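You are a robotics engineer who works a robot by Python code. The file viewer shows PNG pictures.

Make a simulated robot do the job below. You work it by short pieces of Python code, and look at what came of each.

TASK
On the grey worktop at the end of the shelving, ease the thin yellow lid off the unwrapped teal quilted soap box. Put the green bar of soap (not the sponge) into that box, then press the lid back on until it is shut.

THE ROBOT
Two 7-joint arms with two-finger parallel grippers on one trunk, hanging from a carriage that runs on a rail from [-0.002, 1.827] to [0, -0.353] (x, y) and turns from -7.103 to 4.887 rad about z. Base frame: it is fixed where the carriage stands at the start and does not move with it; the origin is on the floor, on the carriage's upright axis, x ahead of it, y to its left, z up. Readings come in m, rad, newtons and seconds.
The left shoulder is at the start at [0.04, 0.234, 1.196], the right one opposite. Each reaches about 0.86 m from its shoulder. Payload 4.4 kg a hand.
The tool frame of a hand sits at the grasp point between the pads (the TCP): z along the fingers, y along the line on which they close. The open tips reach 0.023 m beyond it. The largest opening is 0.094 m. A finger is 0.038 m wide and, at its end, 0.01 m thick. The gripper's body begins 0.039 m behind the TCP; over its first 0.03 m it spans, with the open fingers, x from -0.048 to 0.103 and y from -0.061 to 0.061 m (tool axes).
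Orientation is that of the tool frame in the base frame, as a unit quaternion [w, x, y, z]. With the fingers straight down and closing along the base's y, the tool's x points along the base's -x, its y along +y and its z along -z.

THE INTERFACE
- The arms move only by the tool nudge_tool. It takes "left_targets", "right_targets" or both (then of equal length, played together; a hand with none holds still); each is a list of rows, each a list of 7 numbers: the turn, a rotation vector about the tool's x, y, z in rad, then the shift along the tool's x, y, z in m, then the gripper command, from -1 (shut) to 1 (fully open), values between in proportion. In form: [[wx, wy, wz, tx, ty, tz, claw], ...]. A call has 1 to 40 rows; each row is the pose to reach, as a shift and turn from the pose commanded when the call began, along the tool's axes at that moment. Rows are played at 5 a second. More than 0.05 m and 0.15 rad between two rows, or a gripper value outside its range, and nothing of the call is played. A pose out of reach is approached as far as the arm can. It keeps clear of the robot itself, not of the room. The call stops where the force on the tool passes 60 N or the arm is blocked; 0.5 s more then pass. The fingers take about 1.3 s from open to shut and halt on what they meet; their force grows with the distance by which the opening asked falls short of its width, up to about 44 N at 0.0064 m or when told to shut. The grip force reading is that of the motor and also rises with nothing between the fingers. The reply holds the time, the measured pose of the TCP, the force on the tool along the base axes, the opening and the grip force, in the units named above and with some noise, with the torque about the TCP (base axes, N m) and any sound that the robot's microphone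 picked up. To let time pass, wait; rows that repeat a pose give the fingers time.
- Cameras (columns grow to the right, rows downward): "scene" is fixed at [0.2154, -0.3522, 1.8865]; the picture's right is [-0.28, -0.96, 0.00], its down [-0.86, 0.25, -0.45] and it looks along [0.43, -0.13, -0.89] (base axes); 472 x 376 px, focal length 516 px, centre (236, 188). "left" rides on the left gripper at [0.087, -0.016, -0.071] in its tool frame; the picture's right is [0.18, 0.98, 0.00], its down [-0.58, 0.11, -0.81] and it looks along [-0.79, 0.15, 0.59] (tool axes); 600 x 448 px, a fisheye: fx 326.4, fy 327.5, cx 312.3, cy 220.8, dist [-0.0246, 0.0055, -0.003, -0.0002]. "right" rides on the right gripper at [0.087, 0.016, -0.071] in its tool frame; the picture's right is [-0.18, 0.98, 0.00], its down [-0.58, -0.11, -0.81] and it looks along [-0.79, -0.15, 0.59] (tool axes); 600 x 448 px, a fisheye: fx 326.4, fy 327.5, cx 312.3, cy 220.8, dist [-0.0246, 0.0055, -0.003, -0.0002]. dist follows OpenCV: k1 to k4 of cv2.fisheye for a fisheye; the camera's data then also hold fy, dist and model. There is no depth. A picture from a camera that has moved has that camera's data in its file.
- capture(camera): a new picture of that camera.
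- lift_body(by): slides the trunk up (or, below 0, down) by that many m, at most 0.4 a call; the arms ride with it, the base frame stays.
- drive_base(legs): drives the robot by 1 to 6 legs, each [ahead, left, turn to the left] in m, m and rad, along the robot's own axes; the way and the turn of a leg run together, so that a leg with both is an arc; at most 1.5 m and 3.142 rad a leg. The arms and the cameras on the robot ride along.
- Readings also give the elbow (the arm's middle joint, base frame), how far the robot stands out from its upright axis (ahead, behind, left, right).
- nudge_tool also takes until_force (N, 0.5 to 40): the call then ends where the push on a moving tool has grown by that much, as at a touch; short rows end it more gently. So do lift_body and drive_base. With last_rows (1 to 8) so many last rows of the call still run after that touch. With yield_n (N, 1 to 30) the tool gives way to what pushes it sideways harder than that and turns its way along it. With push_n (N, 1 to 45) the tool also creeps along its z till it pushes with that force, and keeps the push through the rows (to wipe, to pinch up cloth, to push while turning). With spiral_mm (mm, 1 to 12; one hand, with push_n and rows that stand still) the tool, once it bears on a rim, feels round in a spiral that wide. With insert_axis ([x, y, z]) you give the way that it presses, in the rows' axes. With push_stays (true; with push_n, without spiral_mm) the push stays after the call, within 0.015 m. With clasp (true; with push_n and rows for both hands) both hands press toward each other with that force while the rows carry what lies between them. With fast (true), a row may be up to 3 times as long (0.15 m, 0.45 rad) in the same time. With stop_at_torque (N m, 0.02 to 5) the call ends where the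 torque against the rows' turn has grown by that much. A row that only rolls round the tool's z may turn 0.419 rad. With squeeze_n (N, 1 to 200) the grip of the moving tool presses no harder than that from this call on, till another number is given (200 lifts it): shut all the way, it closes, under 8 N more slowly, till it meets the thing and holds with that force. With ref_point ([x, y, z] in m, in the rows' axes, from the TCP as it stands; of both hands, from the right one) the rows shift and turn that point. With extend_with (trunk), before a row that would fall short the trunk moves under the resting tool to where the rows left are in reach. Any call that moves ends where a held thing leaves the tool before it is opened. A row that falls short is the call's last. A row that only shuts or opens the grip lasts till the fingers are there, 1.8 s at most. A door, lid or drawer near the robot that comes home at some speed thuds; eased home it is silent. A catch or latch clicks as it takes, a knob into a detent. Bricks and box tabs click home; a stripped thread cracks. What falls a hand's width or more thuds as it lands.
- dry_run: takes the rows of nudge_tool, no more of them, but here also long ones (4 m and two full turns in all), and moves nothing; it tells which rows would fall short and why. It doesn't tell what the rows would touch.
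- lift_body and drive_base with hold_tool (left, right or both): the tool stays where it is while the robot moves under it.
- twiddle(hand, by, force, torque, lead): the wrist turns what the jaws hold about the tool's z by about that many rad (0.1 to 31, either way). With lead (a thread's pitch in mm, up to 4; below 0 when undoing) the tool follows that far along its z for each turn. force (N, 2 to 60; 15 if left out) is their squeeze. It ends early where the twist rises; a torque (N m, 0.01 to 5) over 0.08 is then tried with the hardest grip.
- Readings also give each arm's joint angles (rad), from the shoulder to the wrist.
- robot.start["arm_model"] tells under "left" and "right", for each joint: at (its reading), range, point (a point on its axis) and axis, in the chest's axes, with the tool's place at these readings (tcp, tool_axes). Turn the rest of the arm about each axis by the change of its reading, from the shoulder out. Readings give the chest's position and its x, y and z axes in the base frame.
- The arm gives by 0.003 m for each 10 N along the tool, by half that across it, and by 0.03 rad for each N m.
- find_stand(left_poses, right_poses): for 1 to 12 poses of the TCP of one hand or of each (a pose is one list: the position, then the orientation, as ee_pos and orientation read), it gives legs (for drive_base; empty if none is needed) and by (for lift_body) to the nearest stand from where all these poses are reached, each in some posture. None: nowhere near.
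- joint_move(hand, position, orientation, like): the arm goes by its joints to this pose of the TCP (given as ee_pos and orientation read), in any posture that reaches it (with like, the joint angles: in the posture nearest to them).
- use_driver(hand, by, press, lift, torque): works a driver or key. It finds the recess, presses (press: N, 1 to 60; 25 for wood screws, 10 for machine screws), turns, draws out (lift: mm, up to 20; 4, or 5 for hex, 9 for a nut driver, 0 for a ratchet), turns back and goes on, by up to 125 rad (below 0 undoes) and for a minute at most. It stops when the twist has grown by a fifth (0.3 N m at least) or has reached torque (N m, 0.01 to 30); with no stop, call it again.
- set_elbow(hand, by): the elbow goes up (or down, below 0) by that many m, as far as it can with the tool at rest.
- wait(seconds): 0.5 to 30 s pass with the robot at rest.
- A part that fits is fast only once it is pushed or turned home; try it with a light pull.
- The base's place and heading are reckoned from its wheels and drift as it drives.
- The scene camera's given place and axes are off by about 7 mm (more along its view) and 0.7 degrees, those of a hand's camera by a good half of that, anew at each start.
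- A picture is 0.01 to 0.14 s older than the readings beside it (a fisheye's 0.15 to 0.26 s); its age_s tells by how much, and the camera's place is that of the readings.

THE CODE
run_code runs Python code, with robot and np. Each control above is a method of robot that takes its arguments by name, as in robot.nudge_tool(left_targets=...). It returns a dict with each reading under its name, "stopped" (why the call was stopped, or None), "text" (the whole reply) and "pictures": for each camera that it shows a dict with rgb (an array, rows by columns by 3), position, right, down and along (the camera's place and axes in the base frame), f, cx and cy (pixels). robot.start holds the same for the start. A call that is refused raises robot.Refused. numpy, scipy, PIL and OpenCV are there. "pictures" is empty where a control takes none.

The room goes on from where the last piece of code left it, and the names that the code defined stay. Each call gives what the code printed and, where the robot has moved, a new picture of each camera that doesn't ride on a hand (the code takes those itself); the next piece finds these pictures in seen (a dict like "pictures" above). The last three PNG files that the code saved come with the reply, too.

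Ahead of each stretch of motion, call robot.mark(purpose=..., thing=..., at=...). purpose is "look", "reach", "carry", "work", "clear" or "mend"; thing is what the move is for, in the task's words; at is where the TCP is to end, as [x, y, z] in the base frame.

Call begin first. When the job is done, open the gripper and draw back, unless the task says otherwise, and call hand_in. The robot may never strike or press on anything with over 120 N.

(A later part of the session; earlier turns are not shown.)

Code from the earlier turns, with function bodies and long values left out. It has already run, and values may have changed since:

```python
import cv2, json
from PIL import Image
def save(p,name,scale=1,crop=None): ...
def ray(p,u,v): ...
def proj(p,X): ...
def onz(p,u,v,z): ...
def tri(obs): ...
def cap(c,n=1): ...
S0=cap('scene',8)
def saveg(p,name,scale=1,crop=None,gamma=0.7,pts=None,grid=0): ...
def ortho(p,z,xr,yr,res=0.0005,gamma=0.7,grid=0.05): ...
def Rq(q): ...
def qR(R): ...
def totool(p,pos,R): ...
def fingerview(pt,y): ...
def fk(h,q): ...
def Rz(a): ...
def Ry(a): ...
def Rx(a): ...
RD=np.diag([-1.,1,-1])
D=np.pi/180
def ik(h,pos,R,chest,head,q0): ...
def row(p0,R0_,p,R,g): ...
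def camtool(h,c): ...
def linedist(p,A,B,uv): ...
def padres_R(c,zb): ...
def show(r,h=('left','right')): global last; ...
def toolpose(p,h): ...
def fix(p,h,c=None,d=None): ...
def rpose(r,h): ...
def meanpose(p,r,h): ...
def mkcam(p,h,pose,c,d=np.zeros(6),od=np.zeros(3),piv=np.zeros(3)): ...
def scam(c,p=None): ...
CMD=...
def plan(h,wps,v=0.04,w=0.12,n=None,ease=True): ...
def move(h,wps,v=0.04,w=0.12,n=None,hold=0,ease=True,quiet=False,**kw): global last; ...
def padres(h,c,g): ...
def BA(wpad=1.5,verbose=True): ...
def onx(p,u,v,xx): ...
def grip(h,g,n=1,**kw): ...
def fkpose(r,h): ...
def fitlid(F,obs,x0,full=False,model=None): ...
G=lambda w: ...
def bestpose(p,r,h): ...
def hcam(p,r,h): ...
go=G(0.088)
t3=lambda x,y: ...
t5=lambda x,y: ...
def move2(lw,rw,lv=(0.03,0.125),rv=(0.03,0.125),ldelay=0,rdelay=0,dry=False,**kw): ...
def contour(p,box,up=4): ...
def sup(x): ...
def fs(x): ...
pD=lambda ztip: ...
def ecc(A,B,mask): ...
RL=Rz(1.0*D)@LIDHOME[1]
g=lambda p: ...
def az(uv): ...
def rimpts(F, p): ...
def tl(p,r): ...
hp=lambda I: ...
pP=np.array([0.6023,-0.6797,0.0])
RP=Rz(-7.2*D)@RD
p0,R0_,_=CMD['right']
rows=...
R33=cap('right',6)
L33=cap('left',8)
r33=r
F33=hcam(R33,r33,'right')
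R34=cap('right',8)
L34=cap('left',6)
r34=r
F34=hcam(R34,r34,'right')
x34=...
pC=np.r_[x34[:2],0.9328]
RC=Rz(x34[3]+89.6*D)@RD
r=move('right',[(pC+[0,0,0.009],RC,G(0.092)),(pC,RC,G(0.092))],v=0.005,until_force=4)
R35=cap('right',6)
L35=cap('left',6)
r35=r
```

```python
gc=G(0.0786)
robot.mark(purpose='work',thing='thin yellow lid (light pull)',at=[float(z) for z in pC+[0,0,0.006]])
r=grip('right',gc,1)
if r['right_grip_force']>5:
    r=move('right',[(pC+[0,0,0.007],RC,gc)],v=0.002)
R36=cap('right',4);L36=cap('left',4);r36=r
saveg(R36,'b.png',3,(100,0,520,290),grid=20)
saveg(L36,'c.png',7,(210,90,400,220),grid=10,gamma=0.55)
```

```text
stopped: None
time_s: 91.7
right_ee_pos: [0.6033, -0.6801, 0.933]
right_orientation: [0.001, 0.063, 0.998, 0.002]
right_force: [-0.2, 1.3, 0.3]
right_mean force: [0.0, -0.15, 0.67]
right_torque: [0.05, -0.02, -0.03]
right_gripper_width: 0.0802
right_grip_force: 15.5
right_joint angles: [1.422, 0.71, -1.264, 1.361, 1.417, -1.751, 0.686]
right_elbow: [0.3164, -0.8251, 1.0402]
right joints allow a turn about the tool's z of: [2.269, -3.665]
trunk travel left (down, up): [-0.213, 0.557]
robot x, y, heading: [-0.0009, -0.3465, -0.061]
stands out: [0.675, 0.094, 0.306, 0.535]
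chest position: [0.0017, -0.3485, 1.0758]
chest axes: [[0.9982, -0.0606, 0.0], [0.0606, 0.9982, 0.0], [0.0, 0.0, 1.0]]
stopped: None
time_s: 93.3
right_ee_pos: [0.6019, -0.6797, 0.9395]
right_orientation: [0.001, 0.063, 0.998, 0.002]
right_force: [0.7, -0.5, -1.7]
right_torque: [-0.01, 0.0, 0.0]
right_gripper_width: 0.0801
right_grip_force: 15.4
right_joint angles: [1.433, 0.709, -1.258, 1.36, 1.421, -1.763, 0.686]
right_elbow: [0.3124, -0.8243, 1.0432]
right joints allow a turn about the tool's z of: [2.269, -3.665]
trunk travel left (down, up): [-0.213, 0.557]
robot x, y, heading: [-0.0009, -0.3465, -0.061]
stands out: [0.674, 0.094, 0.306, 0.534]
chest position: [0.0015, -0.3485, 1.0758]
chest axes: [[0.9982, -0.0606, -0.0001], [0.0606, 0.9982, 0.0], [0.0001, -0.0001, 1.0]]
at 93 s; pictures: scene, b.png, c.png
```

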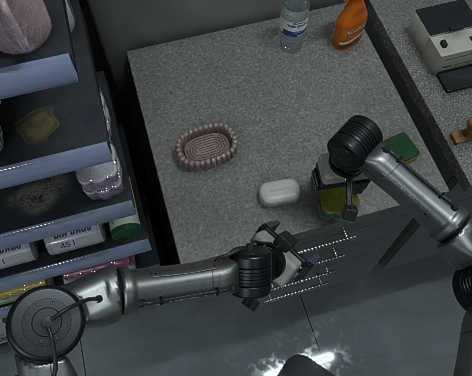

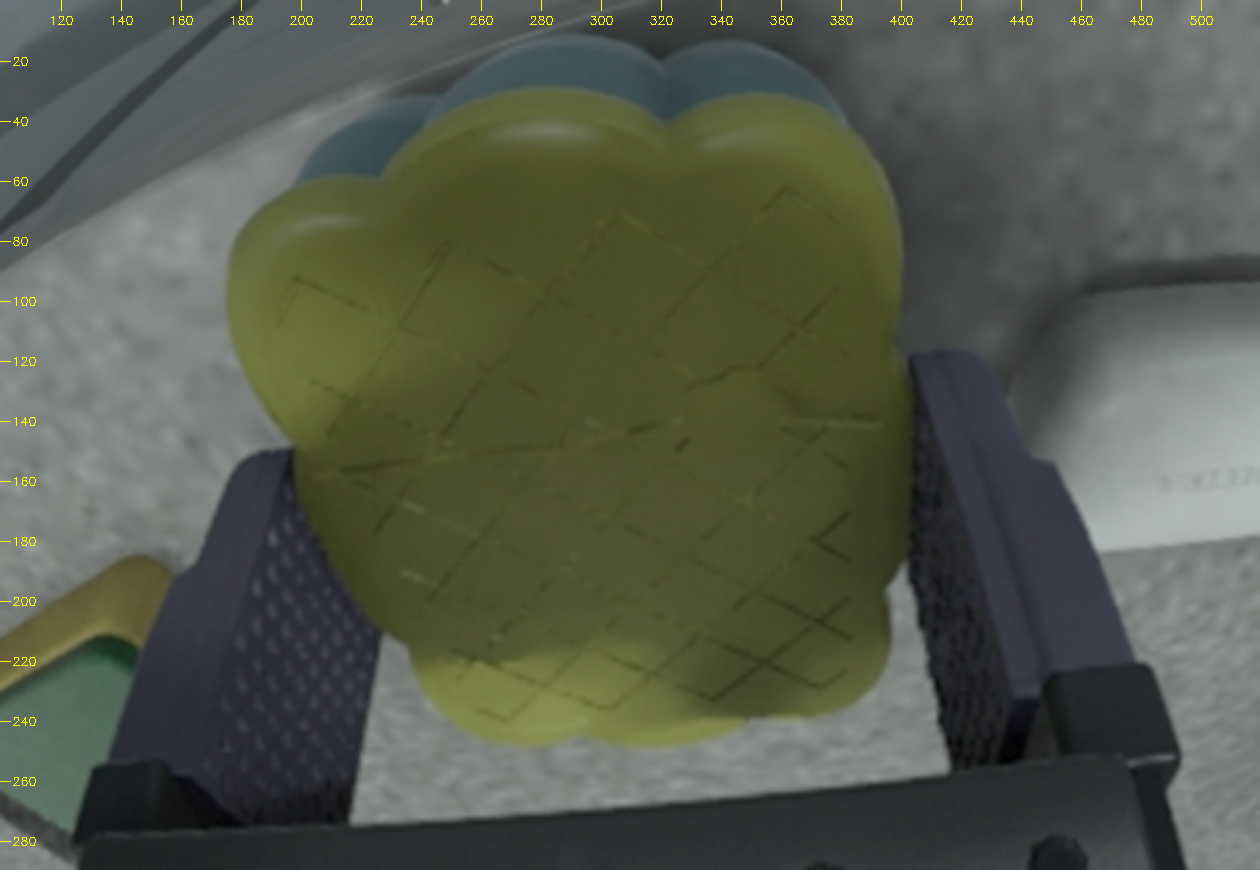

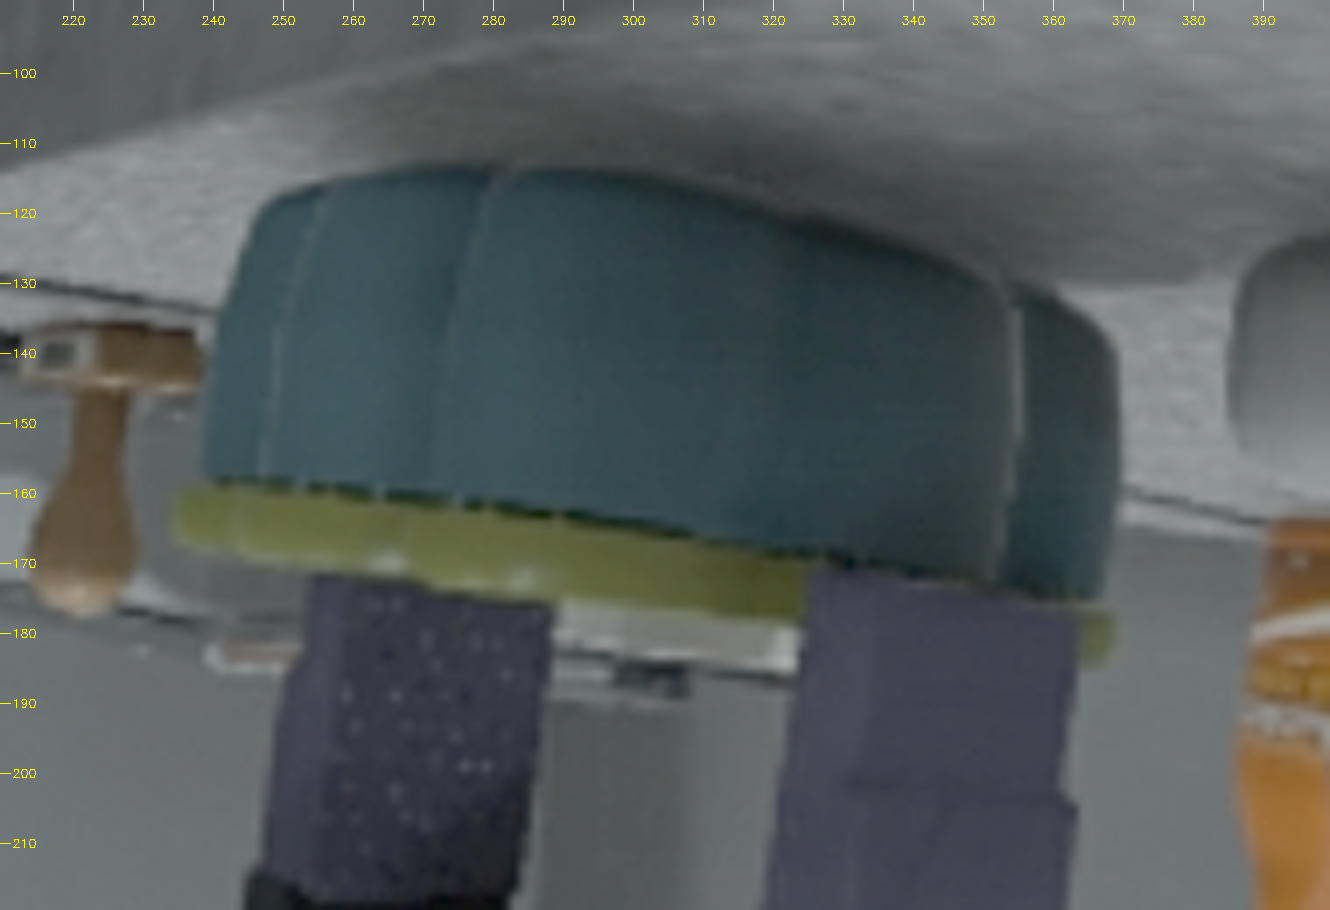

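```python
pE=np.array([0.688,-0.6925,0.9328]);RE=Rz(90.5*D)@RD
robot.mark(purpose='carry',thing='shut teal soap box',at=[float(z) for z in pE])
r=move('right',[([0.636,-0.697,0.9415],Rz(40*D)@RD,gc),(pE+[0,0,0.007],RE,gc)],v=0.02,w=0.10)
if r['stopped'] is None and r['right_grip_force']>5 and 'heard' not in r['text']:
    r=move('right',[(pE+[0,0,-0.002],RE,gc)],v=0.003)
R37=cap('right',4);L37=cap('left',6);r37=r
saveg(R37,'b.png',3,(100,0,520,290),grid=20)
saveg(L37,'c.png',7,(270,100,460,230),grid=10,gamma=0.55)
```

```text
stopped: None
time_s: 97.8
right_ee_pos: [0.687, -0.6925, 0.941]
right_orientation: [-0.001, 0.71, -0.705, 0.0]
right_force: [0.4, 0.3, -1.2]
right_torque: [0.0, -0.01, 0.01]
right_gripper_width: 0.0801
right_grip_force: 15.3
right_joint angles: [1.531, 0.459, -1.34, 0.789, 1.398, -1.695, -1.325]
right_elbow: [0.3666, -0.7456, 1.0672]
right joints allow a turn about the tool's z of: [4.363, -1.571]
trunk travel left (down, up): [-0.213, 0.557]
robot x, y, heading: [-0.0009, -0.3465, -0.061]
stands out: [0.762, 0.094, 0.306, 0.444]
chest position: [0.0008, -0.348, 1.074]
chest axes: [[0.9982, -0.0606, -0.0001], [0.0606, 0.9982, 0.0], [0.0001, 0.0, 1.0]]
stopped: None
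time_s: 99.0
right_ee_pos: [0.6895, -0.6934, 0.9334]
right_orientation: [-0.001, 0.709, -0.705, -0.001]
right_force: [-0.9, 1.0, 2.6]
right_torque: [-0.02, 0.13, 0.02]
right_gripper_width: 0.0801
right_grip_force: 15.5
right_joint angles: [1.52, 0.457, -1.34, 0.785, 1.393, -1.686, -1.323]
right_elbow: [0.3671, -0.744, 1.0625]
right joints allow a turn about the tool's z of: [4.363, -1.571]
trunk travel left (down, up): [-0.213, 0.557]
robot x, y, heading: [-0.0009, -0.3465, -0.061]
stands out: [0.762, 0.094, 0.306, 0.444]
chest position: [0.0011, -0.3481, 1.0741]
chest axes: [[0.9982, -0.0606, 0.0001], [0.0606, 0.9982, 0.0], [-0.0001, 0.0001, 1.0]]
at 99 s; pictures: scene, b.png, c.png
```

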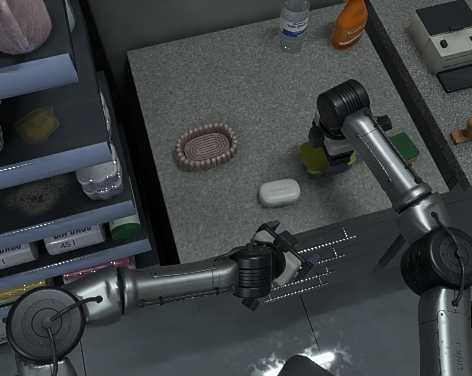

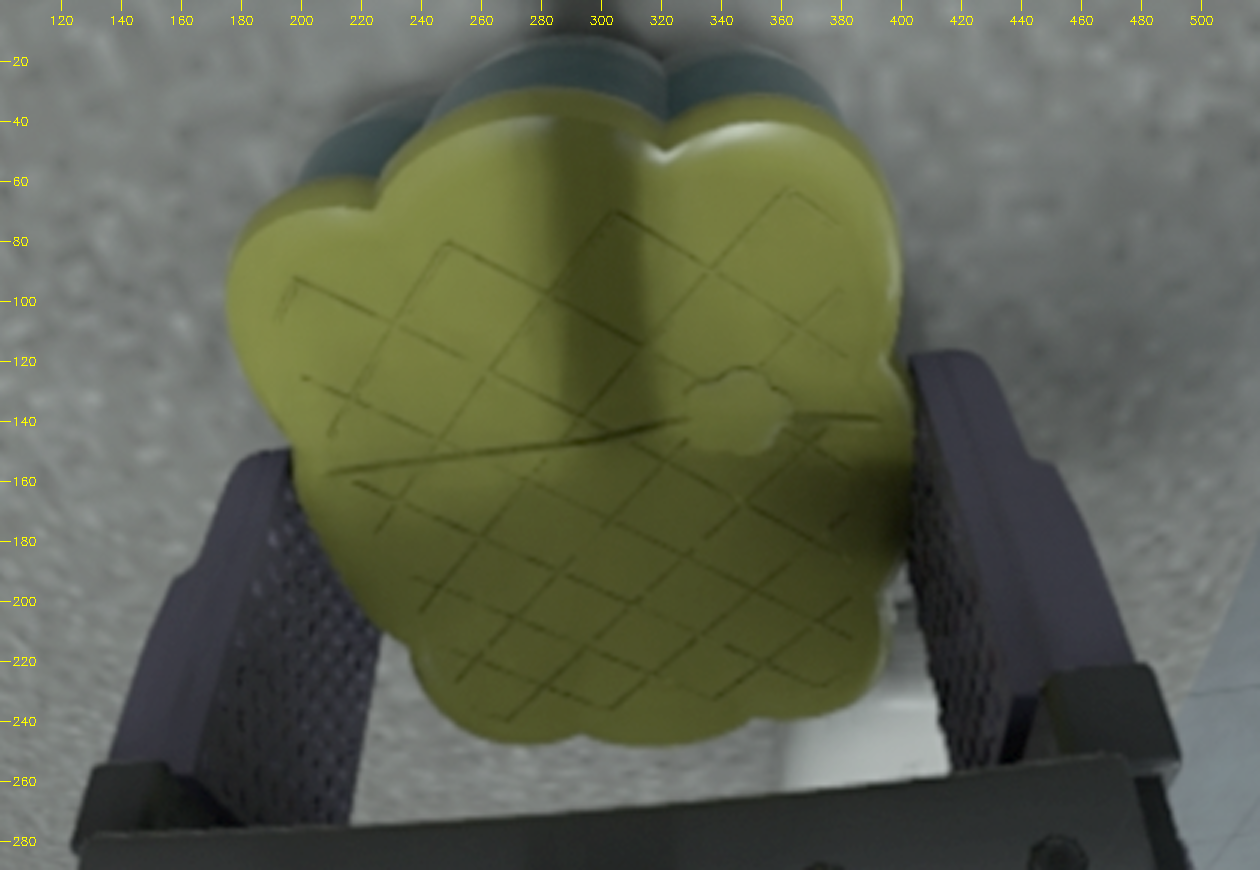

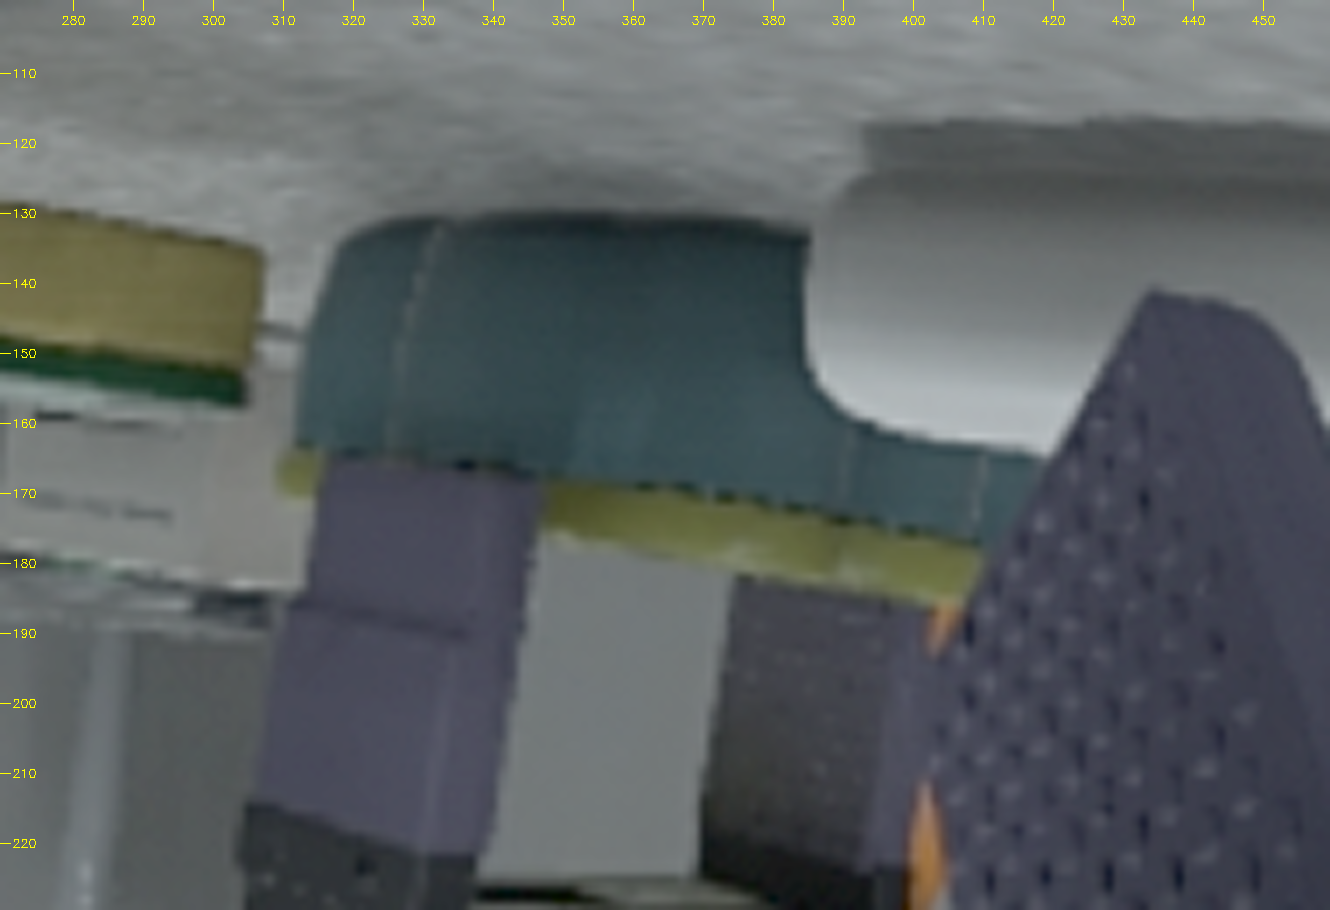

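```python
robot.mark(purpose='clear',thing='shut teal soap box',at=[0.53,-0.78,1.04])
p0,R0_,_=CMD['right']
r=robot.nudge_tool(right_targets=[[0,0,0,0,0,-0.0015,1]]*2);show(r,('right',));CMD['right']=[p0+[0,0,0.0015],RE,1]
if r['right_gripper_width']>0.088:
    r=move('right',[(pE+[0,0,0.045],RE,1),([0.53,-0.78,1.04],Rz(50*D)@RD,1)],v=0.025,w=0.11)
R38=cap('right',6);L38=cap('left',8);S38=cap('scene',8);r38=r
saveg(R38,'b.png',2,grid=20)
saveg(L38,'c.png',7,(270,100,460,230),grid=10,gamma=0.55)
Image.fromarray(np.vstack([cv2.resize(S['rgb'][0:250,150:460],None,fx=2.5,fy=2.5,interpolation=cv2.INTER_CUBIC) for S in(S0,S38)])).save('a.png')
```

```text
stopped: None
time_s: 99.9
right_ee_pos: [0.6889, -0.6933, 0.9312]
right_orientation: [0.0, 0.709, -0.705, -0.001]
right_force: [0.3, 0.1, -1.1]
right_torque: [-0.03, 0.01, 0.0]
right_gripper_width: 0.0942
right_grip_force: 0.1
right_joint angles: [1.518, 0.456, -1.34, 0.784, 1.391, -1.686, -1.325]
right_elbow: [0.3671, -0.744, 1.0625]
right joints allow a turn about the tool's z of: [4.363, -1.571]
trunk travel left (down, up): [-0.213, 0.557]
robot x, y, heading: [-0.0009, -0.3465, -0.061]
stands out: [0.769, 0.094, 0.306, 0.443]
chest position: [0.001, -0.348, 1.074]
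chest axes: [[0.9982, -0.0606, 0.0], [0.0606, 0.9982, 0.0], [0.0, 0.0, 1.0]]
stopped: None
time_s: 102.7
right_ee_pos: [0.5296, -0.7803, 1.0394]
right_orientation: [0.004, -0.423, 0.906, 0.0]
right_force: [0.1, -1.2, 0.3]
right_torque: [0.04, -0.01, 0.02]
right_gripper_width: 0.0942
right_grip_force: 0.1
right_joint angles: [1.648, 0.984, -1.323, 1.51, 1.595, -1.876, -0.4]
right_elbow: [0.2392, -0.8931, 1.0994]
right joints allow a turn about the tool's z of: [3.316, -2.618]
trunk travel left (down, up): [-0.213, 0.557]
robot x, y, heading: [-0.0009, -0.3465, -0.061]
stands out: [0.615, 0.094, 0.306, 0.603]
chest position: [0.0005, -0.3498, 1.0743]
chest axes: [[0.9982, -0.0606, -0.0001], [0.0606, 0.9982, -0.0001], [0.0001, 0.0, 1.0]]
at 103 s; pictures: scene, b.png, c.png, a.png
```

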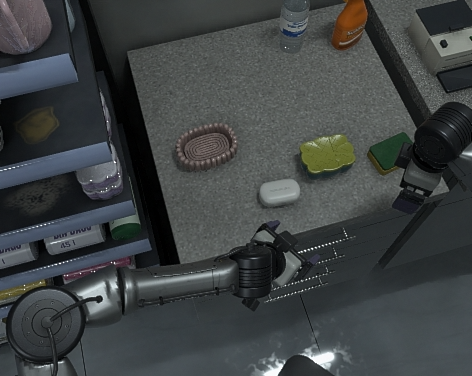

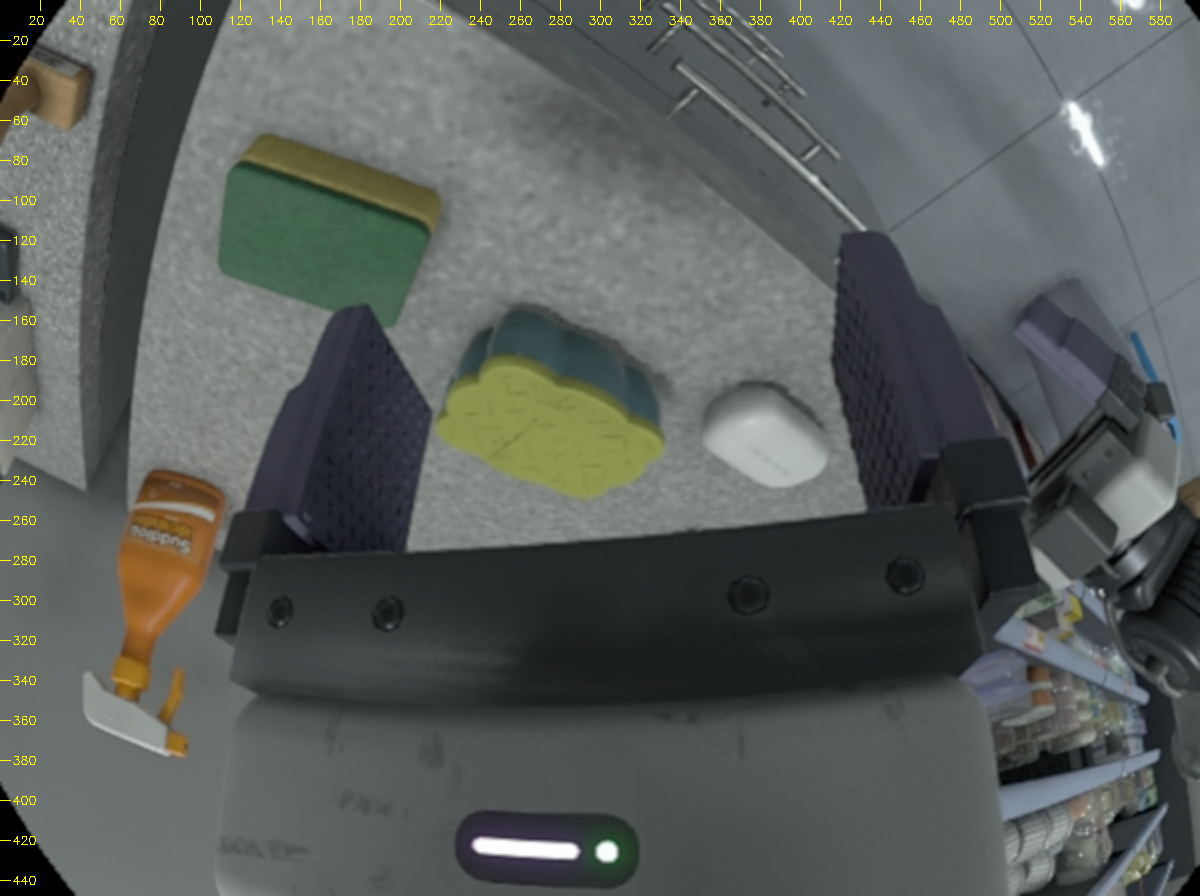

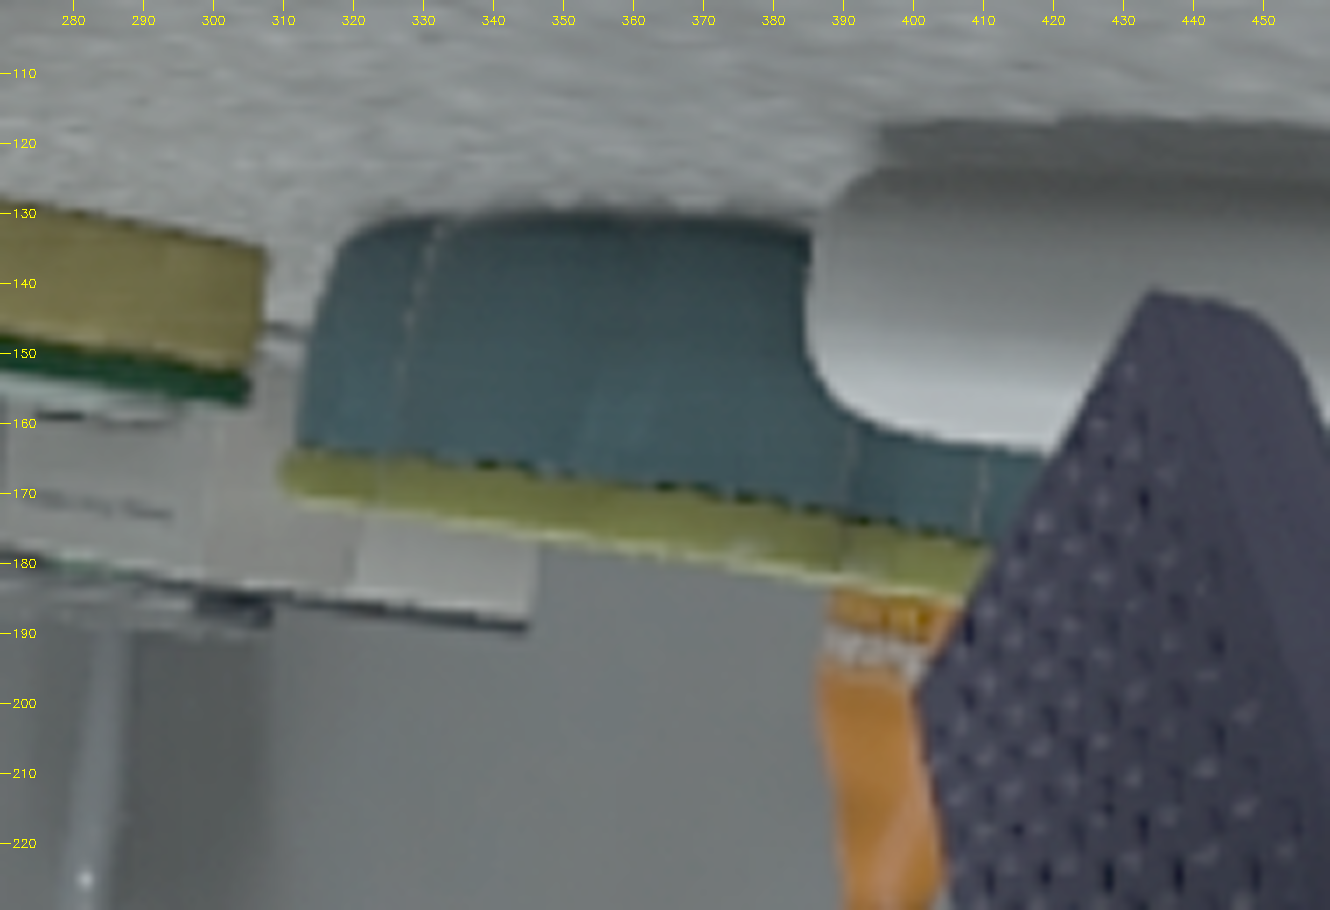

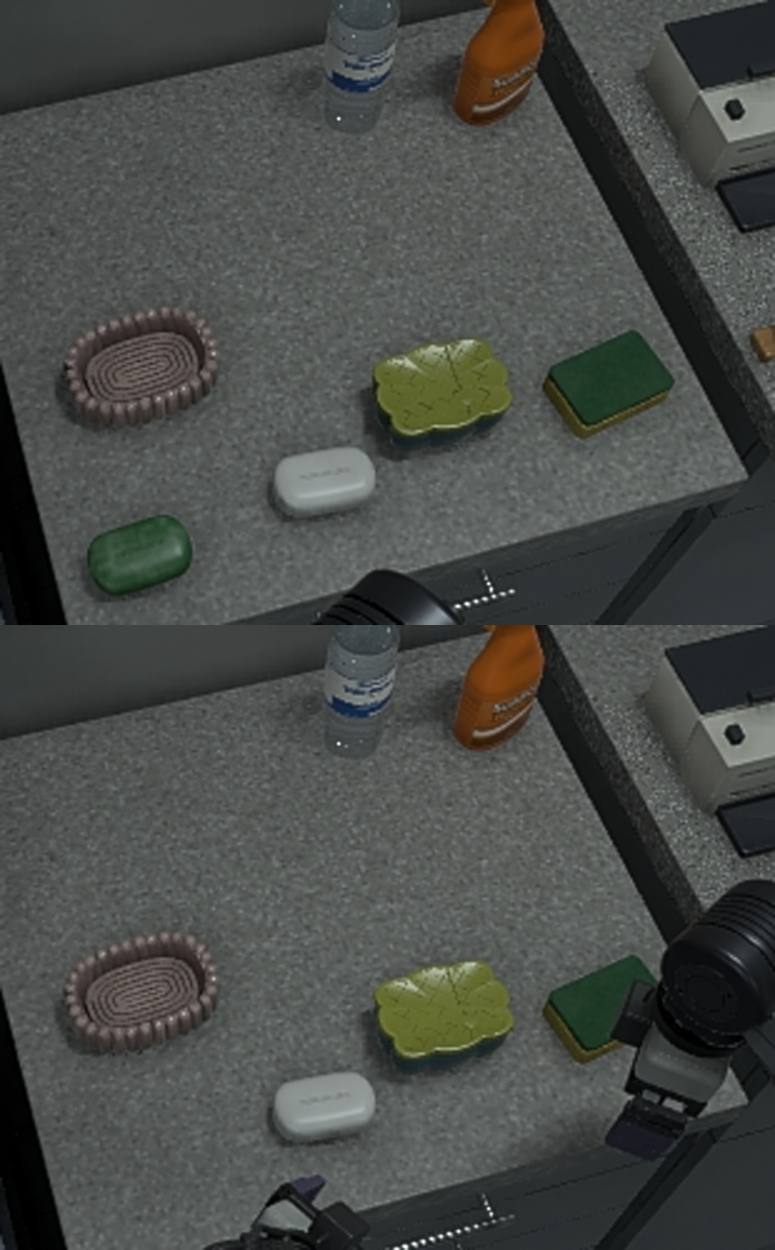

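Request:
hand_in()

```text
Handed in.
```

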